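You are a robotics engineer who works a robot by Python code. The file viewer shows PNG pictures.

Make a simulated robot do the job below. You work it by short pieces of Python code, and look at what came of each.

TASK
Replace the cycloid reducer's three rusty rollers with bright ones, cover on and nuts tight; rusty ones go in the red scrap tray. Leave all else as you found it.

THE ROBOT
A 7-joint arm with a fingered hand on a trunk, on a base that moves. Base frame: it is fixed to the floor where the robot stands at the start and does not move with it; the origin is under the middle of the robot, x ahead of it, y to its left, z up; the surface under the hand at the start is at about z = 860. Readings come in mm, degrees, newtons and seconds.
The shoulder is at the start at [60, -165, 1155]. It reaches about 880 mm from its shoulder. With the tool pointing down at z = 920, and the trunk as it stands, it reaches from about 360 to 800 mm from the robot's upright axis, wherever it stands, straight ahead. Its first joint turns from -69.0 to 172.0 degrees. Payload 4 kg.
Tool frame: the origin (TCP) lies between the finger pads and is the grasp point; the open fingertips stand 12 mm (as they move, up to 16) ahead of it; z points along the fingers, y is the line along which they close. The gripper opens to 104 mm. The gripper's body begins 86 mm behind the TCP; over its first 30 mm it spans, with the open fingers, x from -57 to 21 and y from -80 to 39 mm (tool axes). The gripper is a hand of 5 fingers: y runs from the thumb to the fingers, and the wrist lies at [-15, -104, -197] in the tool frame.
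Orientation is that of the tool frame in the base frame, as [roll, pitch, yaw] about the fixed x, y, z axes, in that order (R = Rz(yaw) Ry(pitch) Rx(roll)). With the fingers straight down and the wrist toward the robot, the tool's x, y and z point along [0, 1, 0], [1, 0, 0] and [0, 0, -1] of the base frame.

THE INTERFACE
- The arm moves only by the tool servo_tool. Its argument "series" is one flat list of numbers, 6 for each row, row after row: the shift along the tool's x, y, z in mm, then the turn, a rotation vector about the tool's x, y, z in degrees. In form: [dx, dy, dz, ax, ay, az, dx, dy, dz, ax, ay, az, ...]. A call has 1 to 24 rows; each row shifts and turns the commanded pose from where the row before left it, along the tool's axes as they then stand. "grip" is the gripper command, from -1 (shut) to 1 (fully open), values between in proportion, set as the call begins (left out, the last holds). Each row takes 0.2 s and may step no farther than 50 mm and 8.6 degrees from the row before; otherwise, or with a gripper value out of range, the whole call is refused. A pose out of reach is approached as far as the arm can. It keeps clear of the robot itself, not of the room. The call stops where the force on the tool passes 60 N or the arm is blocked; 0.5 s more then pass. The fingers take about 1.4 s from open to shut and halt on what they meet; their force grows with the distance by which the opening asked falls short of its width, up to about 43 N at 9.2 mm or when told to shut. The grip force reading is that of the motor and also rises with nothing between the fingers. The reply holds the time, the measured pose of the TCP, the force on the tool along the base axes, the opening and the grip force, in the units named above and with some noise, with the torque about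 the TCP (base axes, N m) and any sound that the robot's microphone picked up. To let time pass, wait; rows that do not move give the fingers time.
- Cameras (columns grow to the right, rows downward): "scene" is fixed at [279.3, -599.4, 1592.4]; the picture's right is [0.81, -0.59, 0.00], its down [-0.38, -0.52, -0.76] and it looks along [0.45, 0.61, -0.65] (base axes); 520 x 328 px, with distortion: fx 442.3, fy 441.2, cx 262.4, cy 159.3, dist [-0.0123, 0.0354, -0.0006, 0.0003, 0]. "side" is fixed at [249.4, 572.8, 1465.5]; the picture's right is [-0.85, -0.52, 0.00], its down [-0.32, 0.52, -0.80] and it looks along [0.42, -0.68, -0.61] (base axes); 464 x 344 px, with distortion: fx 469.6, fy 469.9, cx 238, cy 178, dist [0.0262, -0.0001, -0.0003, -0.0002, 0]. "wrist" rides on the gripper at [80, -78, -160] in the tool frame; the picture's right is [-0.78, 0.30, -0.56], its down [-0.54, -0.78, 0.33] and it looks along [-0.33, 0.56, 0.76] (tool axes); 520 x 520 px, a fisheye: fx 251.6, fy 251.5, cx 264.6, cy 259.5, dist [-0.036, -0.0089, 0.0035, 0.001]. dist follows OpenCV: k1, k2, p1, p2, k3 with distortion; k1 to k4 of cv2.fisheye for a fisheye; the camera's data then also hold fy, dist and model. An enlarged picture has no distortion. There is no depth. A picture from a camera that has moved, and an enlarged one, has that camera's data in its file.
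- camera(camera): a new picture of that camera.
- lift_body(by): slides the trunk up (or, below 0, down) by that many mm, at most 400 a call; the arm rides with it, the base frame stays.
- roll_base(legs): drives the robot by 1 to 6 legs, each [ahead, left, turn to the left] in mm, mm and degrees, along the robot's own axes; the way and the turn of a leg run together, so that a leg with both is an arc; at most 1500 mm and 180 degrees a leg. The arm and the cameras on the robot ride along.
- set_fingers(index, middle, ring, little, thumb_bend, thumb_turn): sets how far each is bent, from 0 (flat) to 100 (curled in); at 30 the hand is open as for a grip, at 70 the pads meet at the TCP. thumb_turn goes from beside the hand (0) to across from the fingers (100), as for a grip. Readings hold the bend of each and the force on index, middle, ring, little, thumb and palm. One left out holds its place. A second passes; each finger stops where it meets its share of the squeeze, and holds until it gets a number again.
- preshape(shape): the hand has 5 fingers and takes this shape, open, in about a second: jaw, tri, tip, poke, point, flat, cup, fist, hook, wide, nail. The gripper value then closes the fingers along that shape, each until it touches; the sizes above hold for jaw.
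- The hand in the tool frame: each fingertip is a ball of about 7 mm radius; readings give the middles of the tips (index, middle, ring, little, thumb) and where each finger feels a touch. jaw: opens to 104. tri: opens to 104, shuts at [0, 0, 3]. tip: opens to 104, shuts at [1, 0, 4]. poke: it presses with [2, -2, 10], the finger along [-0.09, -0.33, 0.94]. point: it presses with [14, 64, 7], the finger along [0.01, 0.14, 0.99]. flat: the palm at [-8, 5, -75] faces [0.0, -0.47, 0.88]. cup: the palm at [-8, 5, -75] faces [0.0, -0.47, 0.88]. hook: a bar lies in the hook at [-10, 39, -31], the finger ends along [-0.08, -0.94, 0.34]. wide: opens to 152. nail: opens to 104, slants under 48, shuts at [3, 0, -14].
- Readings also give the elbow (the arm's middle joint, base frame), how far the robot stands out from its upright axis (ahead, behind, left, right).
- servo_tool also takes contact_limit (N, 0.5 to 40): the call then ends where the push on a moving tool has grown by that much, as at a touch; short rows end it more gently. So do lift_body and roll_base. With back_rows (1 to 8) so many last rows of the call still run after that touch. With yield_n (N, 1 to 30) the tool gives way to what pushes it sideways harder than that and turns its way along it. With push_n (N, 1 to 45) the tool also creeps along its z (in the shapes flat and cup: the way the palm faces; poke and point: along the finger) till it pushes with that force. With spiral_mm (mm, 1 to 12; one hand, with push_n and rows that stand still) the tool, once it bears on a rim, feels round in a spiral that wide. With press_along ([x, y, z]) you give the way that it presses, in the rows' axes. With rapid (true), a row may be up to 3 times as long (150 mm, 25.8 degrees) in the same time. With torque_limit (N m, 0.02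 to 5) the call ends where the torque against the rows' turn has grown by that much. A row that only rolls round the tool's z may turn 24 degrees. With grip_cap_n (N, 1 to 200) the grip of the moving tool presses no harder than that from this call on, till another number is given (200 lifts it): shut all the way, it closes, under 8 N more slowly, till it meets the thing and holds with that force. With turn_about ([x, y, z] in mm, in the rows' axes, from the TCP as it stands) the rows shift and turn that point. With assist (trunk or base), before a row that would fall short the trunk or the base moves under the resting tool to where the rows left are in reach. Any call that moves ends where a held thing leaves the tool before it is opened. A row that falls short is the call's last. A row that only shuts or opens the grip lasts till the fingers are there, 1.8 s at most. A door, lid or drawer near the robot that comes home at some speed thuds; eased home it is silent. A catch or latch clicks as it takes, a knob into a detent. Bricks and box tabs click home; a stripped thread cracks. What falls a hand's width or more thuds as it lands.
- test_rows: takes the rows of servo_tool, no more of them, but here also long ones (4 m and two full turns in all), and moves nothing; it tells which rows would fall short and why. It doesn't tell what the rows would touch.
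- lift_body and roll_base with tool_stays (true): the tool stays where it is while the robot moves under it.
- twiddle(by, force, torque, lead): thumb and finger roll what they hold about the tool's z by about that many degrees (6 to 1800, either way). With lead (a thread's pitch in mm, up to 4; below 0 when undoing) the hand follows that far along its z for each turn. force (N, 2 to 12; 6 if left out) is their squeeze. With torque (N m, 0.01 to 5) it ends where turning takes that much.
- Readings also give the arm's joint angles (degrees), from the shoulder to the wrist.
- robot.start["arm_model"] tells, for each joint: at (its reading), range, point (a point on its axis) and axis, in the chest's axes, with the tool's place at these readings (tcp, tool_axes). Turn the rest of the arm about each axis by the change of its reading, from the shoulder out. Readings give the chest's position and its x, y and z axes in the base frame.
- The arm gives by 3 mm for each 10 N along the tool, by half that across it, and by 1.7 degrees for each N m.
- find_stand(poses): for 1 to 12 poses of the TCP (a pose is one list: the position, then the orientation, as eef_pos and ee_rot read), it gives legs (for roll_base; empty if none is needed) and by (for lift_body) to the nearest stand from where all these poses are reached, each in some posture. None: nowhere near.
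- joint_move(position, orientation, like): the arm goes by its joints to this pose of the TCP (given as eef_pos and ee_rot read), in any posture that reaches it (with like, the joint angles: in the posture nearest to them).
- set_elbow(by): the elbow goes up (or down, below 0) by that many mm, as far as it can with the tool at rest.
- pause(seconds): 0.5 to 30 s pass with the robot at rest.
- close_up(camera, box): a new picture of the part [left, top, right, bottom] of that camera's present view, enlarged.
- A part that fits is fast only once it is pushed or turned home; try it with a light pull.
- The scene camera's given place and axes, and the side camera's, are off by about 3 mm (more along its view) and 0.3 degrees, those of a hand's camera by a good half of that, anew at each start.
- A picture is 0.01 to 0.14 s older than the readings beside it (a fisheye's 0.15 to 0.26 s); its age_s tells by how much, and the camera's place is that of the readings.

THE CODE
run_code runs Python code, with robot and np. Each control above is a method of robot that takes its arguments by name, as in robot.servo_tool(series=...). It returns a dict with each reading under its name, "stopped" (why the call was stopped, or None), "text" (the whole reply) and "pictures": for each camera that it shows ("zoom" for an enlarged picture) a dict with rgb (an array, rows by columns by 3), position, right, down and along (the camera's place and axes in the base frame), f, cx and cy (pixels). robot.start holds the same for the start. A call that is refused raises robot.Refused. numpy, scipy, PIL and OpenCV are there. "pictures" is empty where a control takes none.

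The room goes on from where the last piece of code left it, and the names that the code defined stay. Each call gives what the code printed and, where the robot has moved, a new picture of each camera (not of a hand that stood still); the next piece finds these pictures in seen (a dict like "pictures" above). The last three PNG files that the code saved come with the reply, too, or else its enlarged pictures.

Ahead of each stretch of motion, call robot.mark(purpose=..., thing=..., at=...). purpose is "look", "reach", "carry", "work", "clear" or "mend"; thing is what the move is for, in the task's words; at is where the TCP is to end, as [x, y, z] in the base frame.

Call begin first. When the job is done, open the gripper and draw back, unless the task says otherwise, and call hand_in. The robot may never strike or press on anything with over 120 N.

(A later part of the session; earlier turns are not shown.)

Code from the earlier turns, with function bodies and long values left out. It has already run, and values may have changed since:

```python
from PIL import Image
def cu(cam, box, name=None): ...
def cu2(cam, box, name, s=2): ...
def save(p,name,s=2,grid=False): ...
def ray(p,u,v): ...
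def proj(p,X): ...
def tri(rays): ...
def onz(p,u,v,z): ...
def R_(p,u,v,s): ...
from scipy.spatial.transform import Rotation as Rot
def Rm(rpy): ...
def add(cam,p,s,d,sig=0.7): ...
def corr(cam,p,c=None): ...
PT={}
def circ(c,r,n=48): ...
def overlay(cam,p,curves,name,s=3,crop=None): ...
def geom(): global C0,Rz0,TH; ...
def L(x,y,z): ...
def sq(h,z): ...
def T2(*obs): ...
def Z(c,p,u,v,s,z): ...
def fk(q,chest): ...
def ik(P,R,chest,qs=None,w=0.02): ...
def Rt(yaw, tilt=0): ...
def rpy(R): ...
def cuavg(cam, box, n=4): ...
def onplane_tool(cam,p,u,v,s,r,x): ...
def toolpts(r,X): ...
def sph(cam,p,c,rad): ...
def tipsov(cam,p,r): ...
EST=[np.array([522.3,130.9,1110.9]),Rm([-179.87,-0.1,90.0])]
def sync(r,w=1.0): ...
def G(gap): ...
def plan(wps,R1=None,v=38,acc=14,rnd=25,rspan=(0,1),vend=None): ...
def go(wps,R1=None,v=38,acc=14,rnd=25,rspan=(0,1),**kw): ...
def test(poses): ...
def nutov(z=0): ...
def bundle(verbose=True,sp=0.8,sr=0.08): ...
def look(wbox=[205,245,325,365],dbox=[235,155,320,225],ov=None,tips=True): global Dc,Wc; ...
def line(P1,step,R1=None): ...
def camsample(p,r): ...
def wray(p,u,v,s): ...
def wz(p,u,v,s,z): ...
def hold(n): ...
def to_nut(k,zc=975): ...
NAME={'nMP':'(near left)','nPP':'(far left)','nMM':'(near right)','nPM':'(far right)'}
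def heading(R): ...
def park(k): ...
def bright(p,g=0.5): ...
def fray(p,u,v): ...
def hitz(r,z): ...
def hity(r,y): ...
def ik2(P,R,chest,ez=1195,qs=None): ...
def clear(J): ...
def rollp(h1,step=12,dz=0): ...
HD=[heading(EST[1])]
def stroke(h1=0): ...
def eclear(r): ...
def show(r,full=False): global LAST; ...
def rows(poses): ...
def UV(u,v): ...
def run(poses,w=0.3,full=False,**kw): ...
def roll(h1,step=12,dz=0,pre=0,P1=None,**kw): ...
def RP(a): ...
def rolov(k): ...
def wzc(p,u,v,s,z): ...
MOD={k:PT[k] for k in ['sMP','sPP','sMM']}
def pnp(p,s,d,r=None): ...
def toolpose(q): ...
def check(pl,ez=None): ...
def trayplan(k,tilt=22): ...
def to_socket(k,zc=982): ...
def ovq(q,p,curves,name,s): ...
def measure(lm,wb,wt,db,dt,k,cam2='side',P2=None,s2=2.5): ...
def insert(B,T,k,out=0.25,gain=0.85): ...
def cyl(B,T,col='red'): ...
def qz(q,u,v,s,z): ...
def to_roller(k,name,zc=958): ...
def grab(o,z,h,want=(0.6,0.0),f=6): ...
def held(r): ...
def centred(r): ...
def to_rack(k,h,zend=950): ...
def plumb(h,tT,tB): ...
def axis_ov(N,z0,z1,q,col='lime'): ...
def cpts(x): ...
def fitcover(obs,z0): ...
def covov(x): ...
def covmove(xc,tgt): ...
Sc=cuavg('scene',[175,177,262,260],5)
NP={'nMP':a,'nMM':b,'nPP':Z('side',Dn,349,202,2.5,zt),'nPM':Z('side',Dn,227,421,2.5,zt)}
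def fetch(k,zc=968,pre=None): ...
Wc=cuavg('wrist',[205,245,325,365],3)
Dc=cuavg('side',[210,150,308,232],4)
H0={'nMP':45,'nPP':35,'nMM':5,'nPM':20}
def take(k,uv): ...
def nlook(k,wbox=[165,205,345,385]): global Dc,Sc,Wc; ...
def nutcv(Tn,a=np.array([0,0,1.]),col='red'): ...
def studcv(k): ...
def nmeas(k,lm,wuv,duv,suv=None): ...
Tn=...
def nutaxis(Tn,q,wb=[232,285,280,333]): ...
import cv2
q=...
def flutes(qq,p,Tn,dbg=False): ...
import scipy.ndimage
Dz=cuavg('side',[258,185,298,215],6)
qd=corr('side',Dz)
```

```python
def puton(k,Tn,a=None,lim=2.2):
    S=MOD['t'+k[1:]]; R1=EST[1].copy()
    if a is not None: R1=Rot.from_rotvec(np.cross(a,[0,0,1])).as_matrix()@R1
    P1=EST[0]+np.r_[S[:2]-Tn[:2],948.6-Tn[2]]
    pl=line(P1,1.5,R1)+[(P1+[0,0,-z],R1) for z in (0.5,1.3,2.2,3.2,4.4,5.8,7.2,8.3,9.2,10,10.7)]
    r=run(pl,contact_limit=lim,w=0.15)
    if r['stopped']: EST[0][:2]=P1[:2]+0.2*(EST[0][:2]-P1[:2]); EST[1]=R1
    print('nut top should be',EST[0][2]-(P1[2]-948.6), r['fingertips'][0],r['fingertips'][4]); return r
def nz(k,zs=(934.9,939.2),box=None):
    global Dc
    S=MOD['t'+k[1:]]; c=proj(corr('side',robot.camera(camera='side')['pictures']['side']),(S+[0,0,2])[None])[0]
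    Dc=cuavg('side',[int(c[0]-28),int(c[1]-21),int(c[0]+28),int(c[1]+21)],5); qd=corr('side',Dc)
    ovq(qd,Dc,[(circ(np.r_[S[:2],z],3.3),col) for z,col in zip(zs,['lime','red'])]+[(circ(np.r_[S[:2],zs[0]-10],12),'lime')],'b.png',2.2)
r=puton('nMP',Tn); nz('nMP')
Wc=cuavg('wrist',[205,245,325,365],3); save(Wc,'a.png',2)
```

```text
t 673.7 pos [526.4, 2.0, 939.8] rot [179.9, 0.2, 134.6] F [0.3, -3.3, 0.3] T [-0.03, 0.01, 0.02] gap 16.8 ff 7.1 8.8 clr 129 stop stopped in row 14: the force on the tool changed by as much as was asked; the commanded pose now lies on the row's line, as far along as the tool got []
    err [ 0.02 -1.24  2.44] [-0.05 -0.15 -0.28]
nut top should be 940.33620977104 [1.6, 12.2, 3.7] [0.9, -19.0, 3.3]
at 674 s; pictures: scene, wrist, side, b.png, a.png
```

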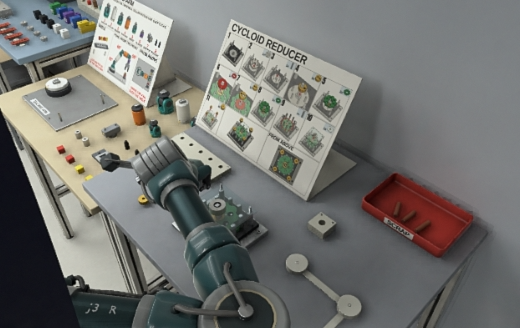

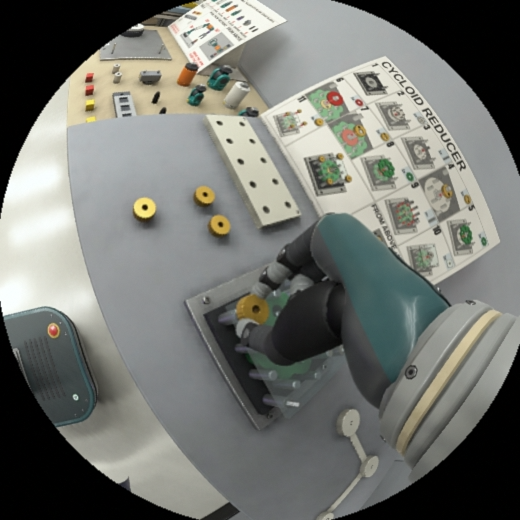

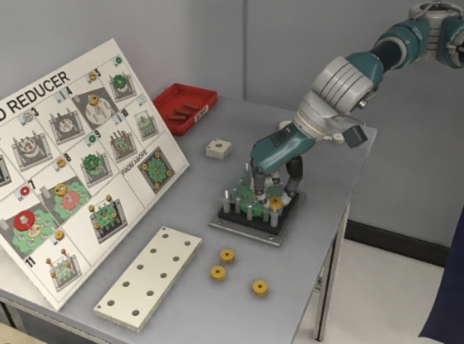

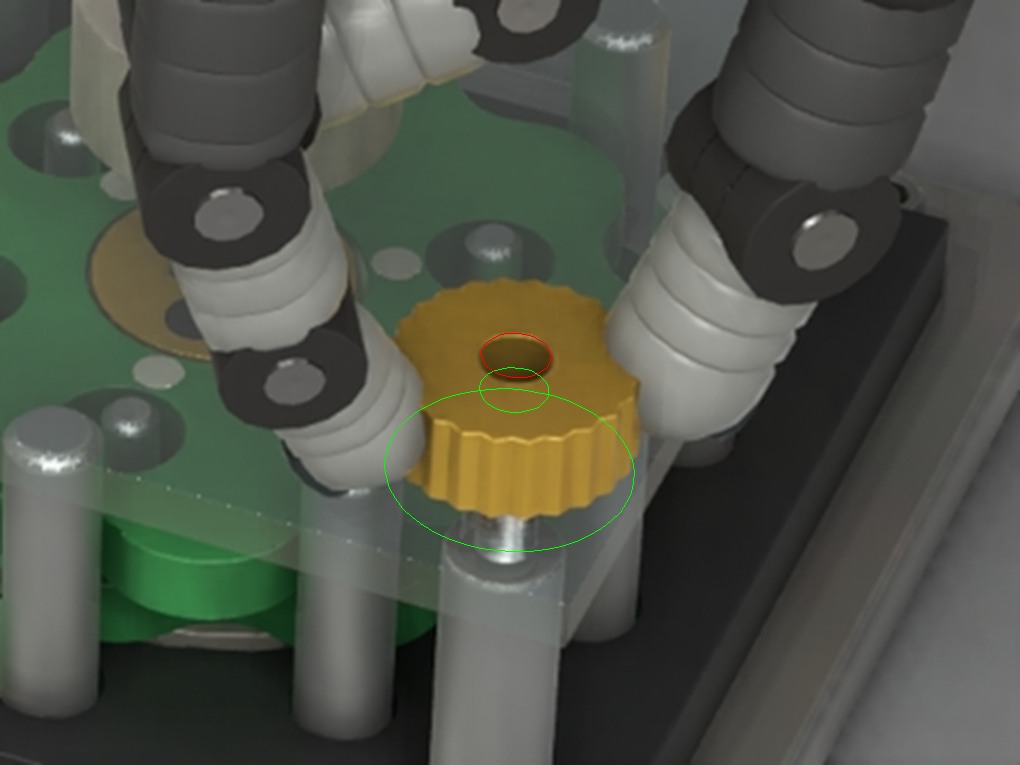

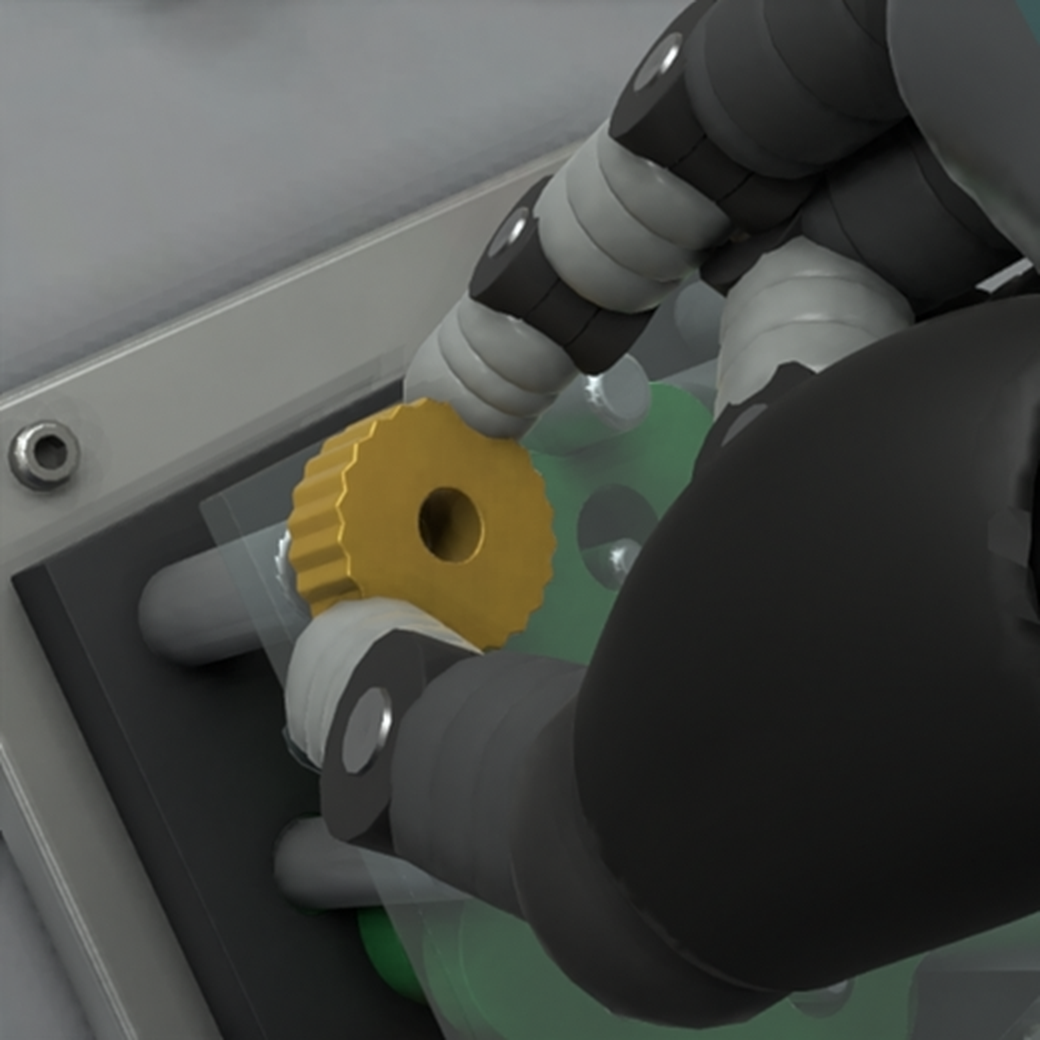

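```python
AXR={'nMP':np.array([524.2,1.9]),'nPP':np.array([617.6,13.9]),'nMM':np.array([536.5,-92.2]),'nPM':np.array([629.8,-79.7])}
def turn(h1,A1,off0=(0,0),off1=None,step=12,dz=0,pre=0,**kw):
    """roll to heading h1; the point off (tool xy) goes from where it is to the axis A1"""
    off1=off0 if off1 is None else off1
    P0,R0=EST[0].copy(),EST[1].copy(); h0=HD[0]; n=int(np.ceil(abs(h1-h0)/step))+1
    w=np.ones(n); w[0]=w[-1]=0.5; u=np.cumsum(w)/w.sum()
    A0=P0+R0@[off0[0],off0[1],0]; Ae=np.r_[A1,A0[2]+dz]
    dR=Rot.from_matrix(Rt(h1)@(R0@Rm([0,0,-(h1-h0)])).T).as_rotvec(); ps=[]
    for x in u:
        R=Rot.from_rotvec(dR*x).as_matrix()@R0@Rm([0,0,-(h1-h0)*x]); o=np.array(off0)*(1-x)+np.array(off1)*x
        ps.append((A0+(Ae-A0)*x-R@[o[0],o[1],0],R))
    r=run(hold(pre)+ps,**kw); HD[0]=h1
    if r['stopped']: HD[0]=h1+((heading(EST[1])-h1+90)%360-90)
    return r
k='nMP'; HD[0]=heading(EST[1]); print(HD,EST[0])
robot.mark(purpose='work',thing='screw on nut '+NAME[k],at=[float(AXR[k][0]),float(AXR[k][1]),935.5])
r=turn(-165,AXR[k],(1.0,-3.3),dz=-0.7,w=0.1,torque_limit=0.15); print(r['fingertips'][0],r['fingertips'][4],r.get('touch'))
nz(k); Wc=cuavg('wrist',[205,245,325,365],3); save(Wc,'a.png',2)
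```

```text
[np.float64(44.88006814871517)] [526.38   2.99 939.8 ]
t 677.8 pos [522.3, 1.6, 939.2] rot [179.7, -0.2, -75.5] F [1.1, -2.7, 1.1] T [-0.03, 0.0, -0.02] gap 16.2 ff 8.3 8.7 clr 264 stop None []
    err [ 1.55 -0.41  0.1 ] [-0.27  0.24 -0.5 ]
[1.6, 12.2, 3.7] [2.2, -19.0, 2.8] [[1.4, 7.7, 3.9], None, None, None, [1.1, -13.1, 3.0]]
at 678 s; pictures: scene, wrist, side, b.png, a.png
```

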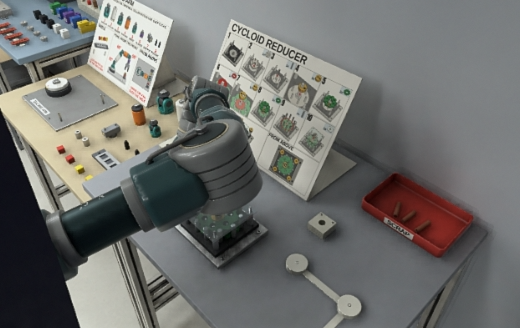

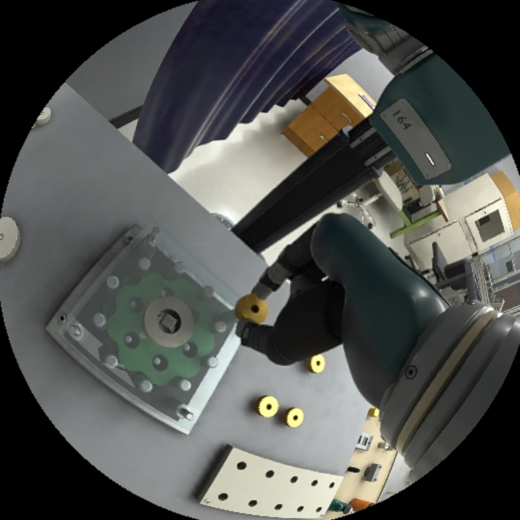

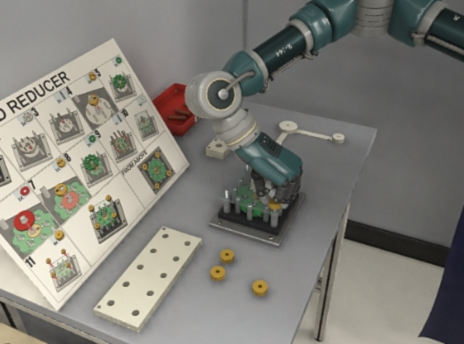

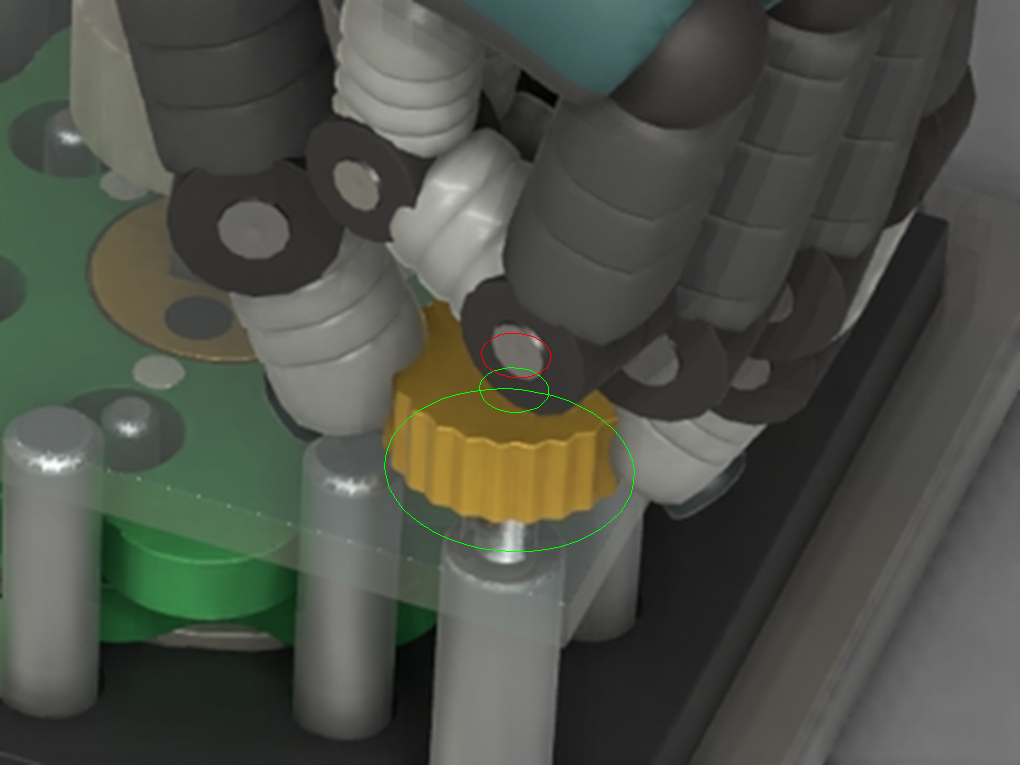

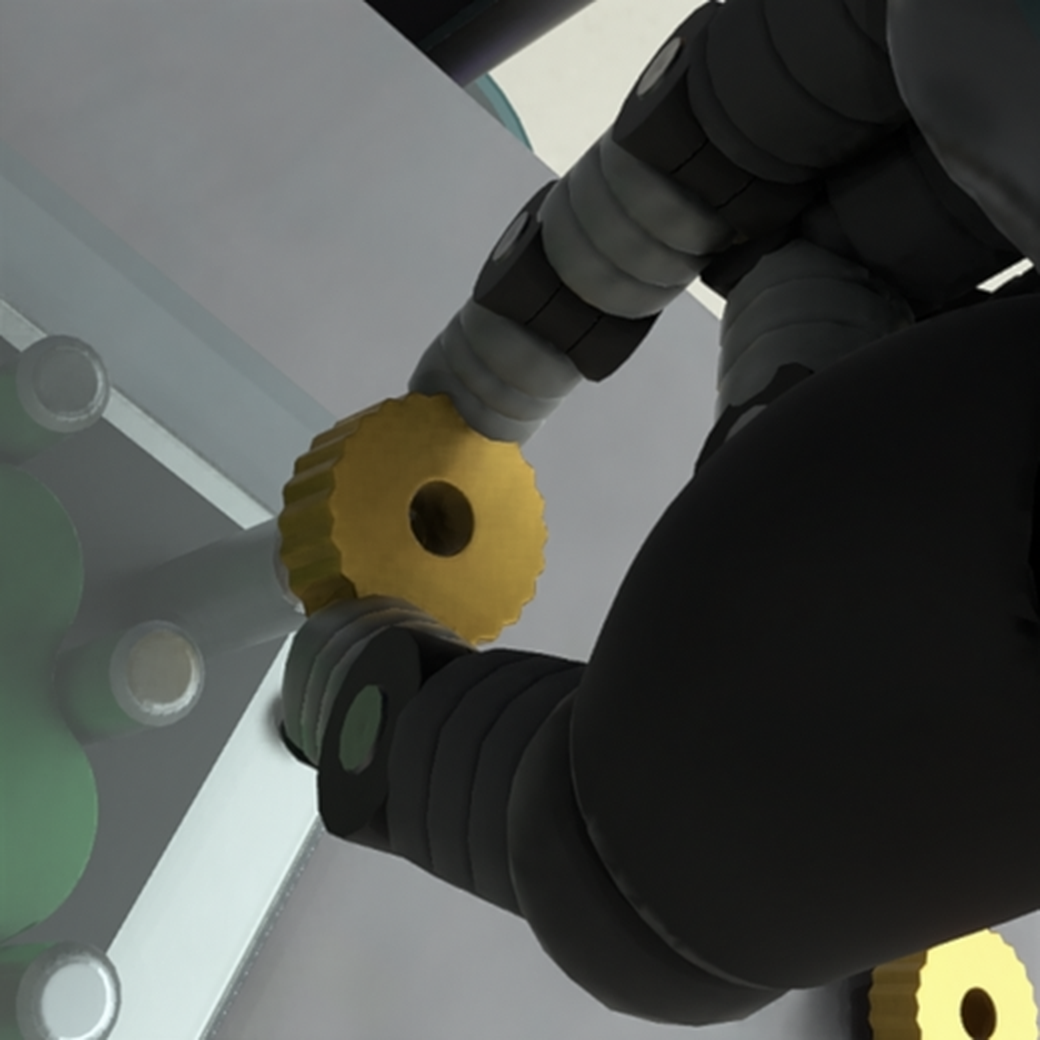

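```python
OFF=[(1.5,-3.0)]
def cycle(k,f=8,tl=0.12,h1=-165,step=12,h0=None):
    h0=H0[k] if h0 is None else h0
    r=turn(h0,AXR[k],OFF[0],(0.4,-0.5),step=22,pre=2,grip=G(34),w=0.1); OFF[0]=(0.4,-0.5)
    if r['stopped']: return r
    r=run(hold(1),grip=-1,grip_cap_n=f,w=0.1)
    if r['stopped'] or not held(r): r['stopped']=r['stopped'] or 'not held'; return r
    return turn(h1,AXR[k],OFF[0],dz=-abs(h1-HD[0])/360,step=step,w=0.1,torque_limit=tl)
AXR['nMP']=np.array([524.4,1.5]); VERB=False
for i in range(5):
    r=cycle(k)
    if r['stopped']: break
print(EST[0],HD)
nz(k); Wc=cuavg('wrist',[205,245,325,365],3); save(Wc,'a.png',2)
```

```text
t 682.1 pos [524.9, 2.7, 938.0] rot [-179.8, -0.5, 135.0] F [0.4, 0.4, 0.4] T [0.02, 0.03, -0.02] gap 32.8 ff 0.0 0.1 clr 152 stop None []
t 683.2 pos [526.5, 1.8, 938.3] rot [-179.7, -0.3, 135.1] F [0.5, 1.2, 0.2] T [0.0, 0.0, 0.0] gap 20.2 ff 5.8 5.4 clr 151 stop None []
t 687.5 pos [523.2, 1.6, 938.5] rot [180.0, -0.3, -75.0] F [-0.3, -0.9, 0.2] T [-0.01, -0.06, 0.04] gap 17.3 ff 6.9 7.1 clr 264 stop None []
t 691.5 pos [524.4, 2.5, 937.5] rot [179.9, 0.1, 135.4] F [0.5, -0.2, -0.1] T [0.02, -0.02, 0.02] gap 33.7 ff 0.0 0.0 clr 152 stop None []
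t 693.0 pos [524.9, 2.1, 937.2] rot [179.7, 0.1, 135.1] F [-0.1, 0.2, -0.6] T [-0.01, -0.01, 0.0] gap 19.4 ff 7.0 7.0 clr 152 stop None []
t 697.3 pos [524.3, 0.8, 937.1] rot [180.0, -0.1, -75.0] F [-0.7, -0.8, -0.2] T [0.0, 0.0, 0.02] gap 18.4 ff 7.3 6.3 clr 264 stop None []
t 701.1 pos [525.2, 0.9, 936.6] rot [-179.8, 0.0, 135.3] F [0.0, 0.7, 0.8] T [-0.01, 0.0, 0.0] gap 35.4 ff 0.1 0.0 clr 152 stop None []
t 702.8 pos [525.5, 1.3, 937.7] rot [-179.8, 0.0, 135.0] F [2.3, 1.1, -0.3] T [0.01, -0.02, 0.01] gap 16.8 ff 8.1 6.4 clr 153 stop None []
t 707.1 pos [523.3, 2.1, 936.4] rot [179.9, -0.1, -74.9] F [-1.0, -0.5, 1.6] T [-0.01, 0.02, 0.02] gap 16.2 ff 7.9 6.9 clr 263 stop None []
t 711.0 pos [524.3, 2.4, 935.8] rot [-179.9, 0.0, 135.1] F [0.8, 0.9, 0.6] T [0.0, -0.02, -0.01] gap 34.9 ff 0.0 0.0 clr 154 stop None []
t 712.7 pos [526.1, 1.7, 934.7] rot [-179.9, -0.3, 135.1] F [-0.7, -0.5, -0.1] T [0.04, 0.03, 0.01] gap 21.6 ff 7.0 6.9 clr 154 stop None []
t 717.0 pos [522.9, 0.8, 935.7] rot [179.8, -0.2, -75.1] F [-1.5, -1.0, 0.1] T [-0.02, -0.01, 0.02] gap 20.9 ff 6.5 5.3 clr 264 stop None []
t 720.8 pos [525.0, 3.3, 935.3] rot [179.8, -0.1, 135.4] F [0.0, -0.8, -1.0] T [0.05, 0.03, -0.01] gap 34.7 ff 0.1 0.1 clr 150 stop None []
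t 723.3 pos [524.9, 3.4, 934.9] rot [180.0, -0.2, 135.0] F [-0.2, -1.5, 0.7] T [-0.01, 0.0, -0.03] gap 19.8 ff 5.9 7.1 clr 150 stop None []
t 727.6 pos [524.3, 2.4, 935.4] rot [-179.9, 0.2, -75.2] F [1.9, -0.5, -1.3] T [0.05, 0.02, 0.01] gap 19.6 ff 6.4 7.6 clr 265 stop None []
[523.86   1.82 935.2 ] [-165]
at 728 s; pictures: scene, wrist, side, b.png, a.png
```

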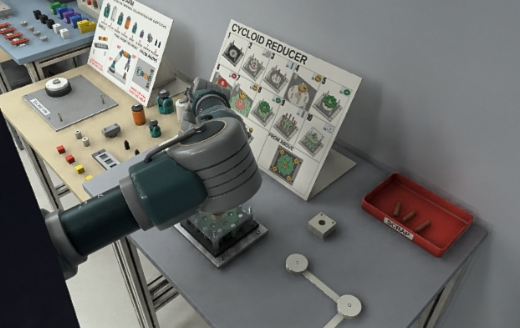

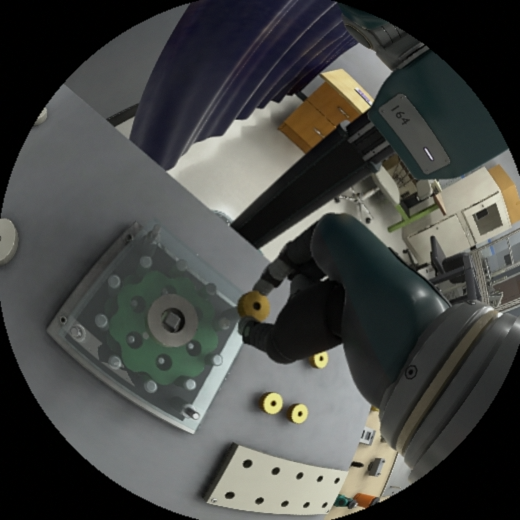

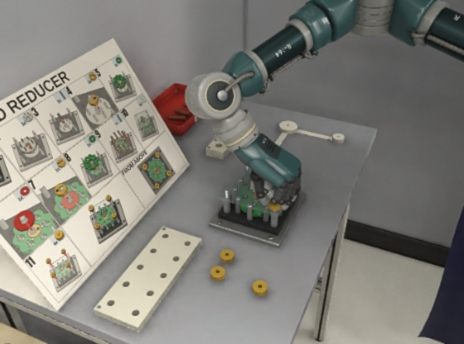

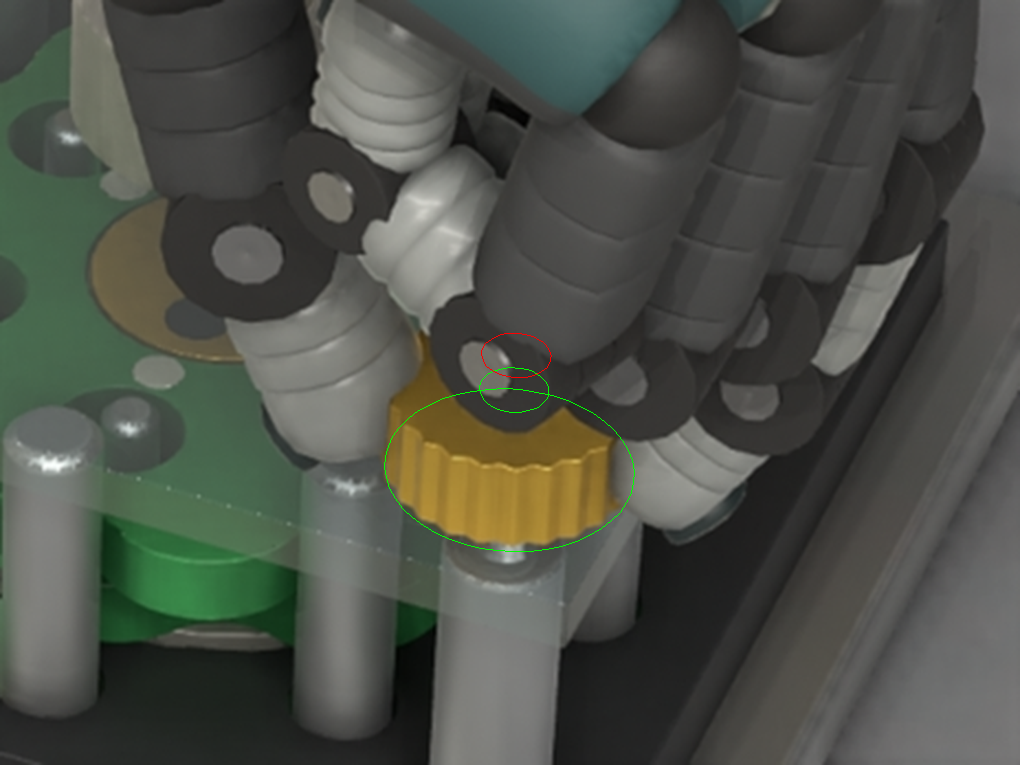

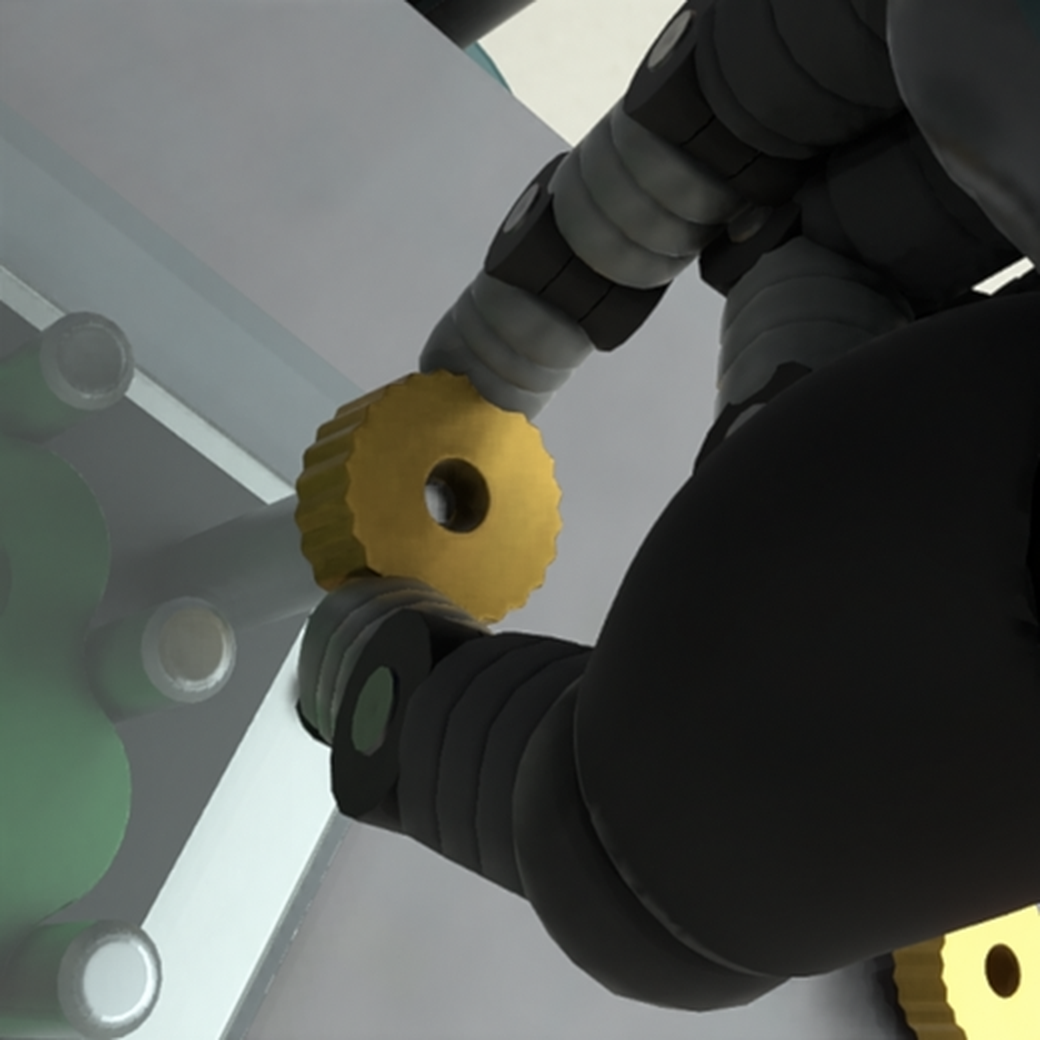

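```python
for i in range(2):
    r=cycle(k,f=16,tl=0.2,step=10)
    if r['stopped']: break
print(EST[0],HD,r['fingertips'][0],r['fingertips'][4],r.get('touch')); print(r['text'])
nz(k); Wc=cuavg('wrist',[205,245,325,365],3); save(Wc,'a.png',2)
```

```text
t 731.4 pos [525.2, 1.2, 935.0] rot [-179.9, 0.4, 135.3] F [0.1, 0.2, -0.7] T [0.0, -0.01, -0.03] gap 35.6 ff 0.0 0.0 clr 155 stop None []
t 733.1 pos [525.1, 1.1, 935.2] rot [-180.0, 0.3, 135.1] F [-0.4, -0.1, -0.8] T [0.01, -0.02, -0.01] gap 18.8 ff 6.6 6.8 clr 155 stop None []
t 738.0 pos [523.6, 2.8, 934.7] rot [179.8, 0.0, -75.1] F [-0.8, 1.4, -0.1] T [-0.04, 0.02, 0.01] gap 16.9 ff 14.0 13.4 clr 264 stop None []
t 742.0 pos [525.6, 1.7, 934.1] rot [-180.0, 0.1, 135.1] F [-0.5, 0.2, 1.3] T [0.01, 0.02, -0.01] gap 33.8 ff 0.0 0.0 clr 152 stop None []
t 743.5 pos [526.3, 2.6, 935.0] rot [-180.0, 0.1, 135.1] F [1.8, 0.4, -0.2] T [0.01, -0.01, -0.04] gap 15.0 ff 15.4 14.2 clr 153 stop None []
t 746.6 pos [524.6, 1.2, 934.4] rot [179.7, -0.5, 35.7] F [1.1, -1.0, 0.4] T [-0.03, -0.04, 0.22] gap 14.1 ff 20.3 17.6 clr 269 stop stopped in row 11: the torque grew by the amount asked; the commanded pose is now the measured one []
[524.6   1.2 934.4] [np.float64(-54.302617984572265)] [1.8, 13.7, 4.4] [-2.6, -16.7, 1.5] [[-0.3, 11.3, 4.2], None, None, None, [-0.7, -11.4, 1.7]]
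time: 746.6
eef_pos: [524.6, 1.2, 934.4]
ee_rot: [179.7, -0.5, 35.7]
contact_force: [1.1, -1.0, 0.4]
ft_torque: [-0.03, -0.04, 0.22]
finger_gap: 14.1
grasp_force: 16.2
shape: tip
bend: [64.0, 100.0, 100.0, 100.0, 63.0, 100.0]
finger forces: [20.3, 0.0, 0.2, 0.0, 17.6, 0.0]
fingertips: [[1.8, 13.7, 4.4], [-9.6, -2.5, -58.7], [-24.5, -3.2, -65.9], [-36.7, -5.8, -69.3], [-2.6, -16.7, 1.5]]
touch: [[-0.3, 11.3, 4.2], -, -, -, [-0.7, -11.4, 1.7]]
joint angles: [106.3, 12.2, -110.7, 115.7, -98.9, 101.8, -24.9]
elbow: [476.7, -218.4, 1248.4]
joints allow a turn about the tool's z of: [230.0, -110.0]
trunk travel left (down, up): [-657.0, 253.0]
robot x, y, heading: [86.5, -0.2, 0.0]
stands out: [476.0, 240.0, 240.0, 290.0]
chest position: [92.9, -1.7, 1163.0]
chest axes: [[1.0, -0.0002, -0.0031], [0.0002, 1.0, 0.0014], [0.0031, -0.0014, 1.0]]
stops so far: 1
stopped in row 11: the torque grew by the amount asked; the commanded pose is now the measured one
at 747 s; pictures: scene, wrist, side, b.png, a.png
```

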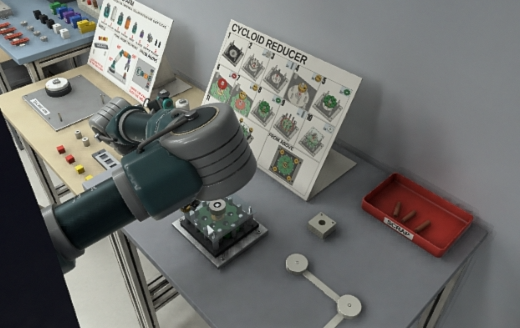

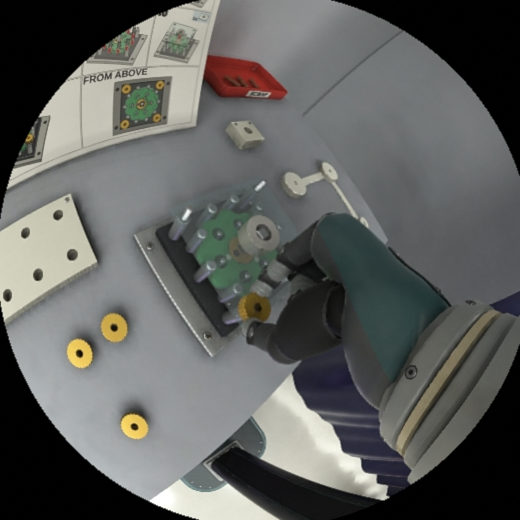

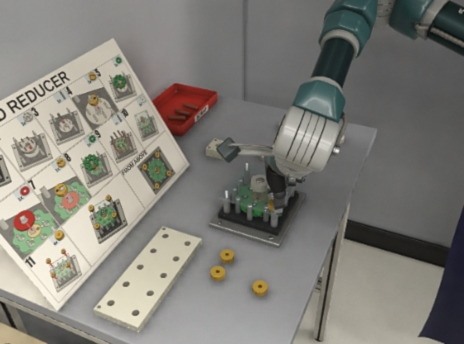

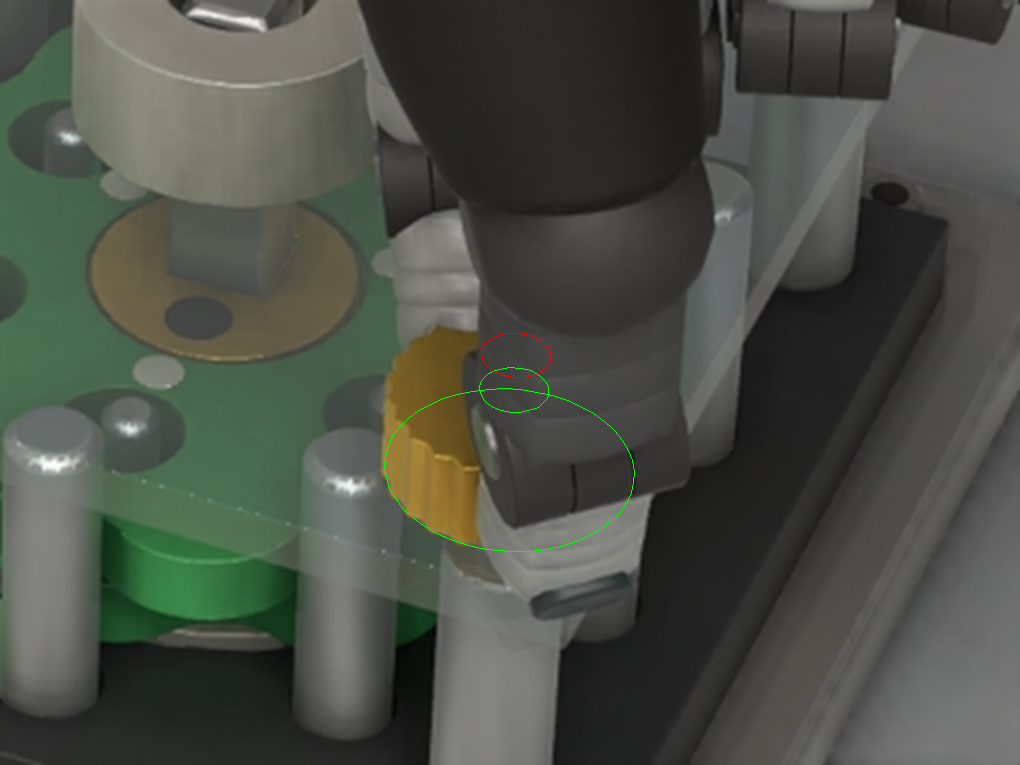

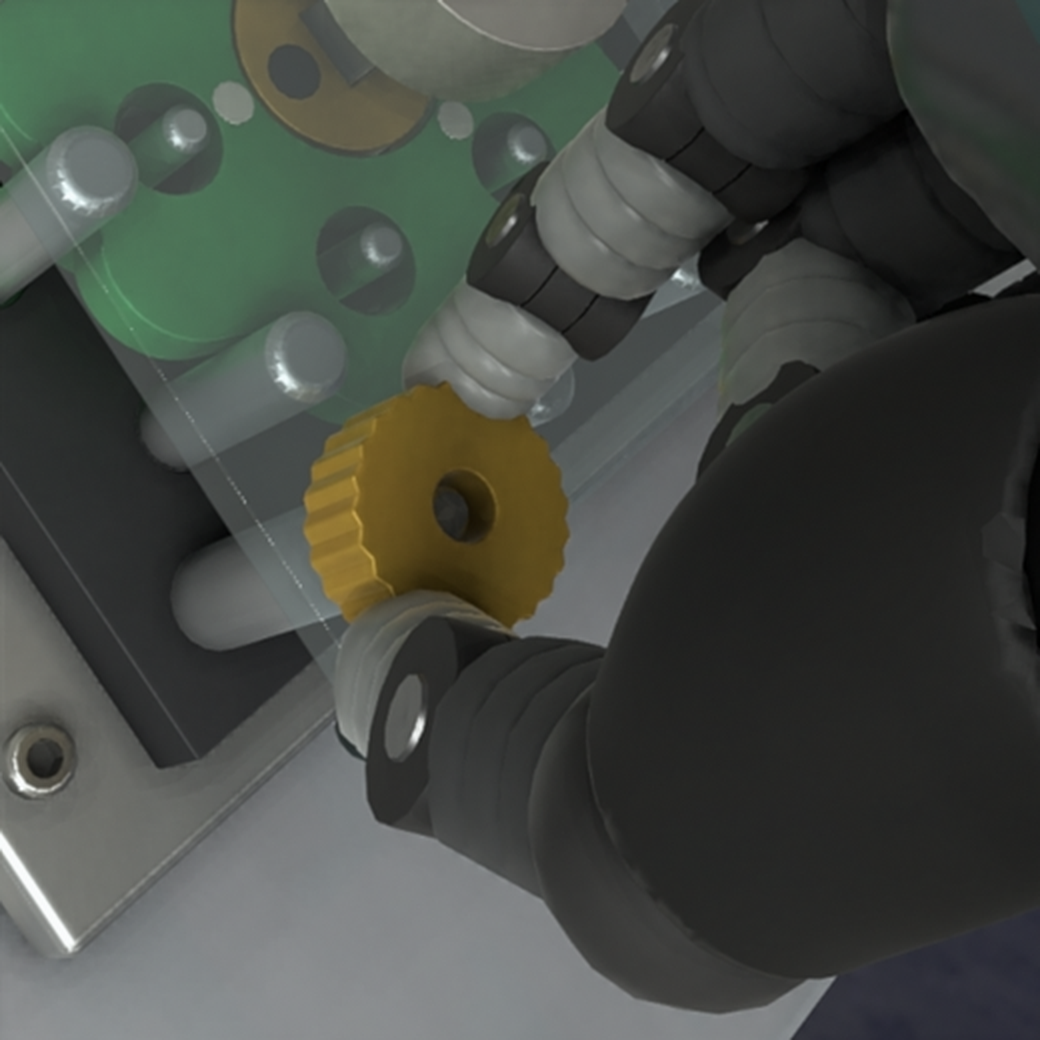

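```python
Za=cuavg('side',[262,192,292,215],6)
r=turn(HD[0]-9,EST[0][:2],(0,0),step=2.5,w=0.1,torque_limit=0.1); print(HD,r['fingertips'][0],r['fingertips'][4],r.get('touch'),r['finger forces'])
Zb=cuavg('side',[262,192,292,215],6)
im=Image.new('RGB',(928,348)); im.paste(Image.fromarray(Za['rgb']),(0,0)); im.paste(Image.fromarray(Zb['rgb']),(464,0)); im.resize((1624,609),Image.LANCZOS).save('b.png')
Wc=cuavg('wrist',[205,245,325,365],3); save(Wc,'a.png',2)
```

```text
t 748.0 pos [530.9, -2.8, 935.1] rot [179.9, -0.2, 26.1] F [14.0, -7.2, -0.6] T [0.0, 0.0, 0.02] gap 10.8 ff 12.8 9.8 clr 272 stop None []
[np.float64(-63.302617984572265)] [0.4, 9.1, 2.9] [11.2, 4.4, -3.7] [[-0.3, 5.4, 2.0], None, None, None, [5.3, 0.3, 0.1]] [12.8, 0.0, 0.0, 0.1, 9.8, 0.1]
at 748 s; pictures: scene, wrist, side, b.png, a.png
```

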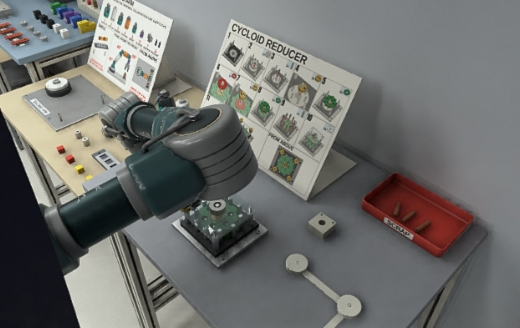

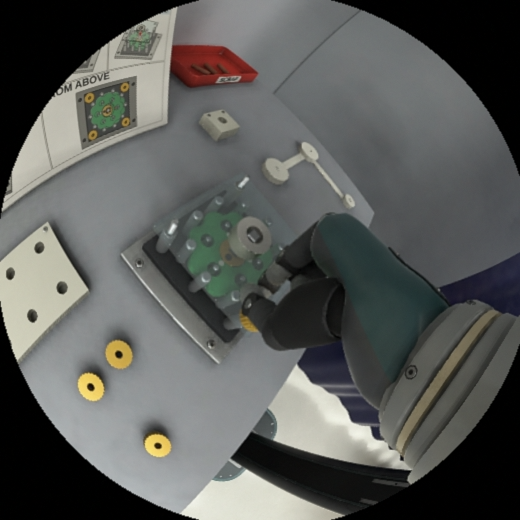

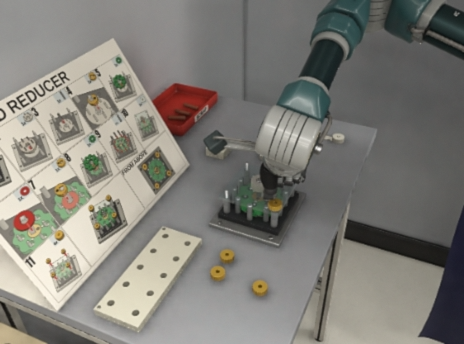

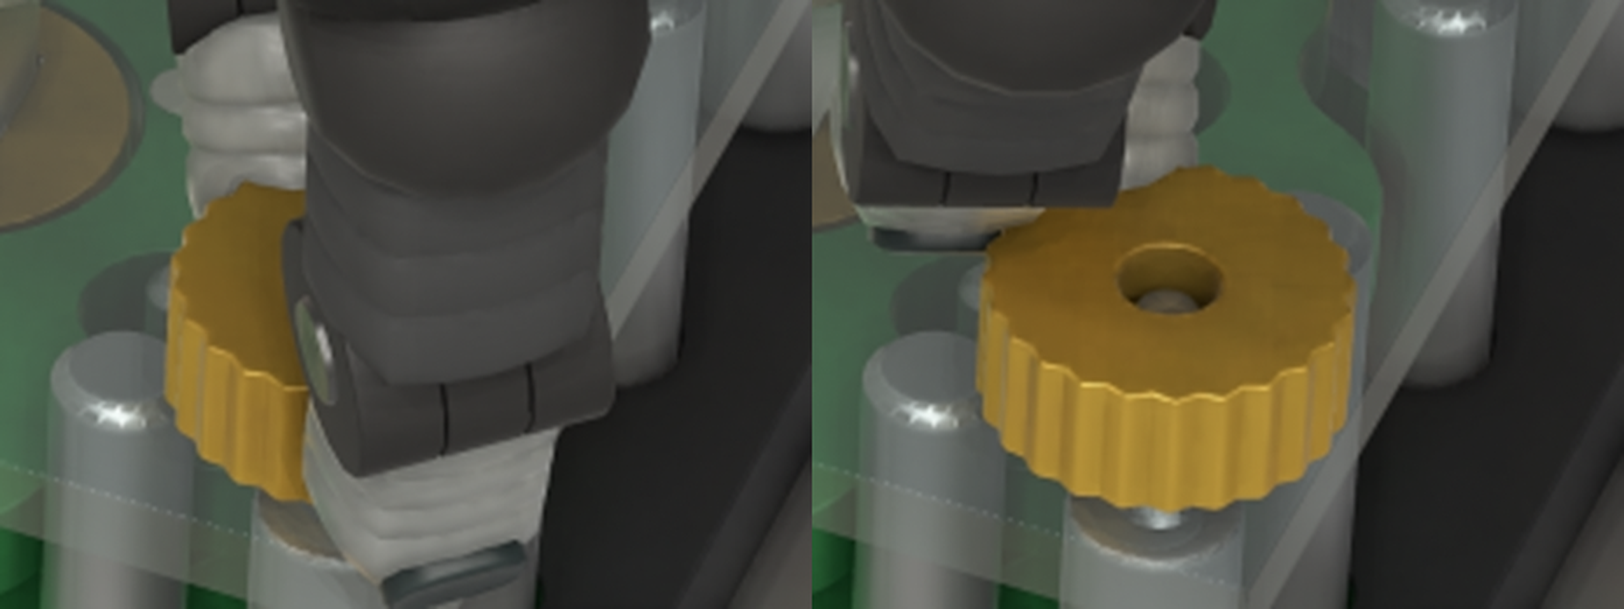

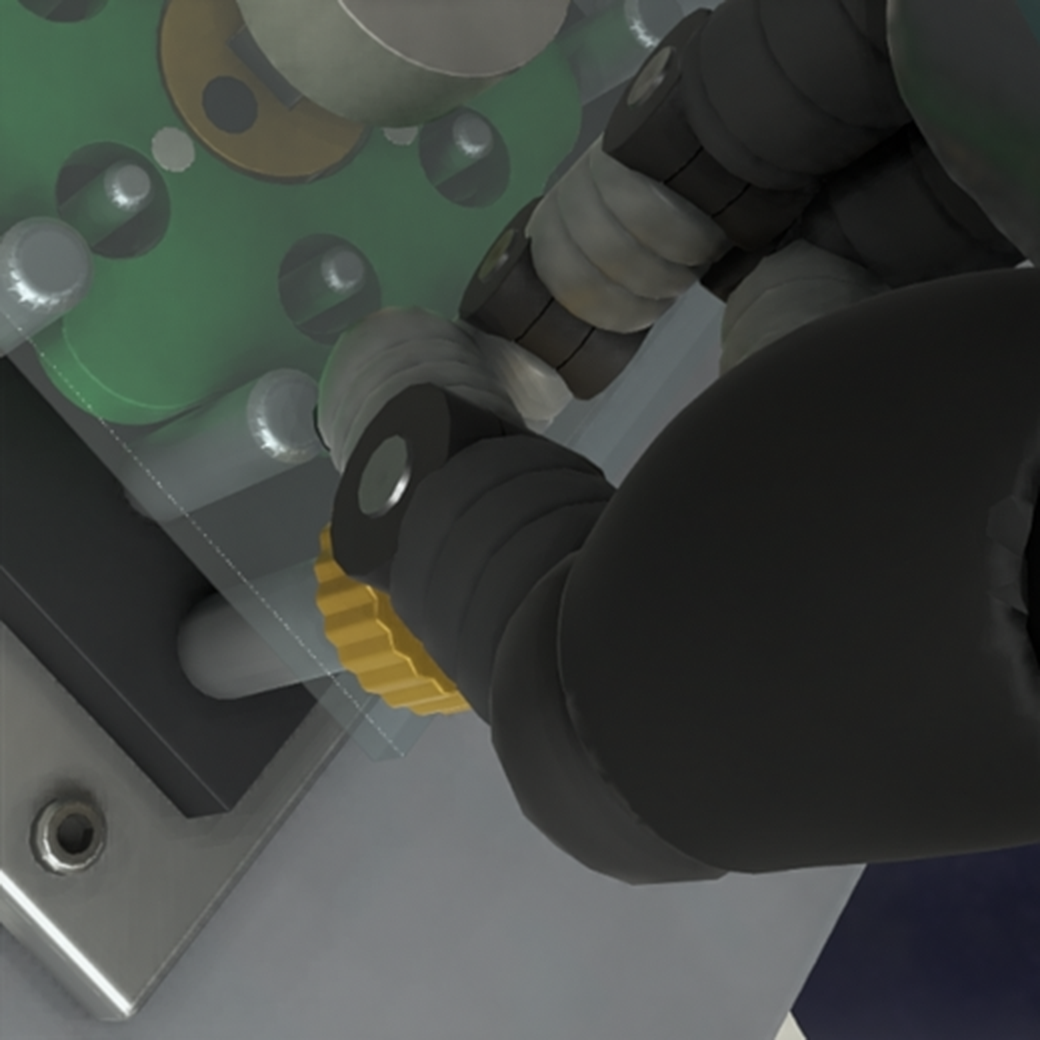

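```python
robot.mark(purpose='clear',thing='nut '+NAME[k]+', tight',at=[533.,-4.,955.])
P=EST[0].copy(); R=EST[1].copy()
r=run([(P+[3,-1.7,0.5],R),(P+[6.5,-3.6,2],R),(P+[8.5,-4.8,6],R),(P+[9,-5,13],R),(P+[9,-5,19],R)],w=1.0,grip_cap_n=5)
print(r['fingertips'],r['finger forces'])
if not r['stopped'] and np.linalg.norm(r['contact_force'])<3:
    k='nPM'; P=EST[0].copy(); R=Rt(15); K=NP[k]+[0.8,0.2,1.3]-R@[0.5,-0.6,0]
    pl=plan([[P[0],P[1],968],[K[0],K[1],956],K],R,v=26,acc=8,rnd=[10,50],rspan=(0.03,0.75)); check(pl)
    robot.mark(purpose='reach',thing='nut '+NAME[k],at=[float(x) for x in K])
    r=run(pl,grip=G(38)); print(r['fingertips'])
Wc=cuavg('wrist',[205,245,325,365],3); save(Wc,'a.png',2); nz('nMP')
```

```text
t 749.5 pos [533.1, -4.5, 949.8] rot [-179.8, 0.1, 26.6] F [-0.5, 0.7, -0.5] T [0.01, -0.01, 0.02] gap 0.1 ff 0.1 0.0 clr 269 stop stopped in row 5: the held thing left the tool; the commanded pose is now the measured one ['stopped in row 5: the held thing left the tool; the commanded pose is now the measured one']
[[0.6, 7.3, 4.3], [-8.6, -3.7, -47.4], [-25.3, -7.4, -56.2], [-37.4, -8.5, -62.3], [0.2, -6.0, 2.8]] [0.1, 0.0, 0.1, 0.0, 0.0, 0.0]
at 749 s; pictures: scene, wrist, side, a.png, b.png
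```

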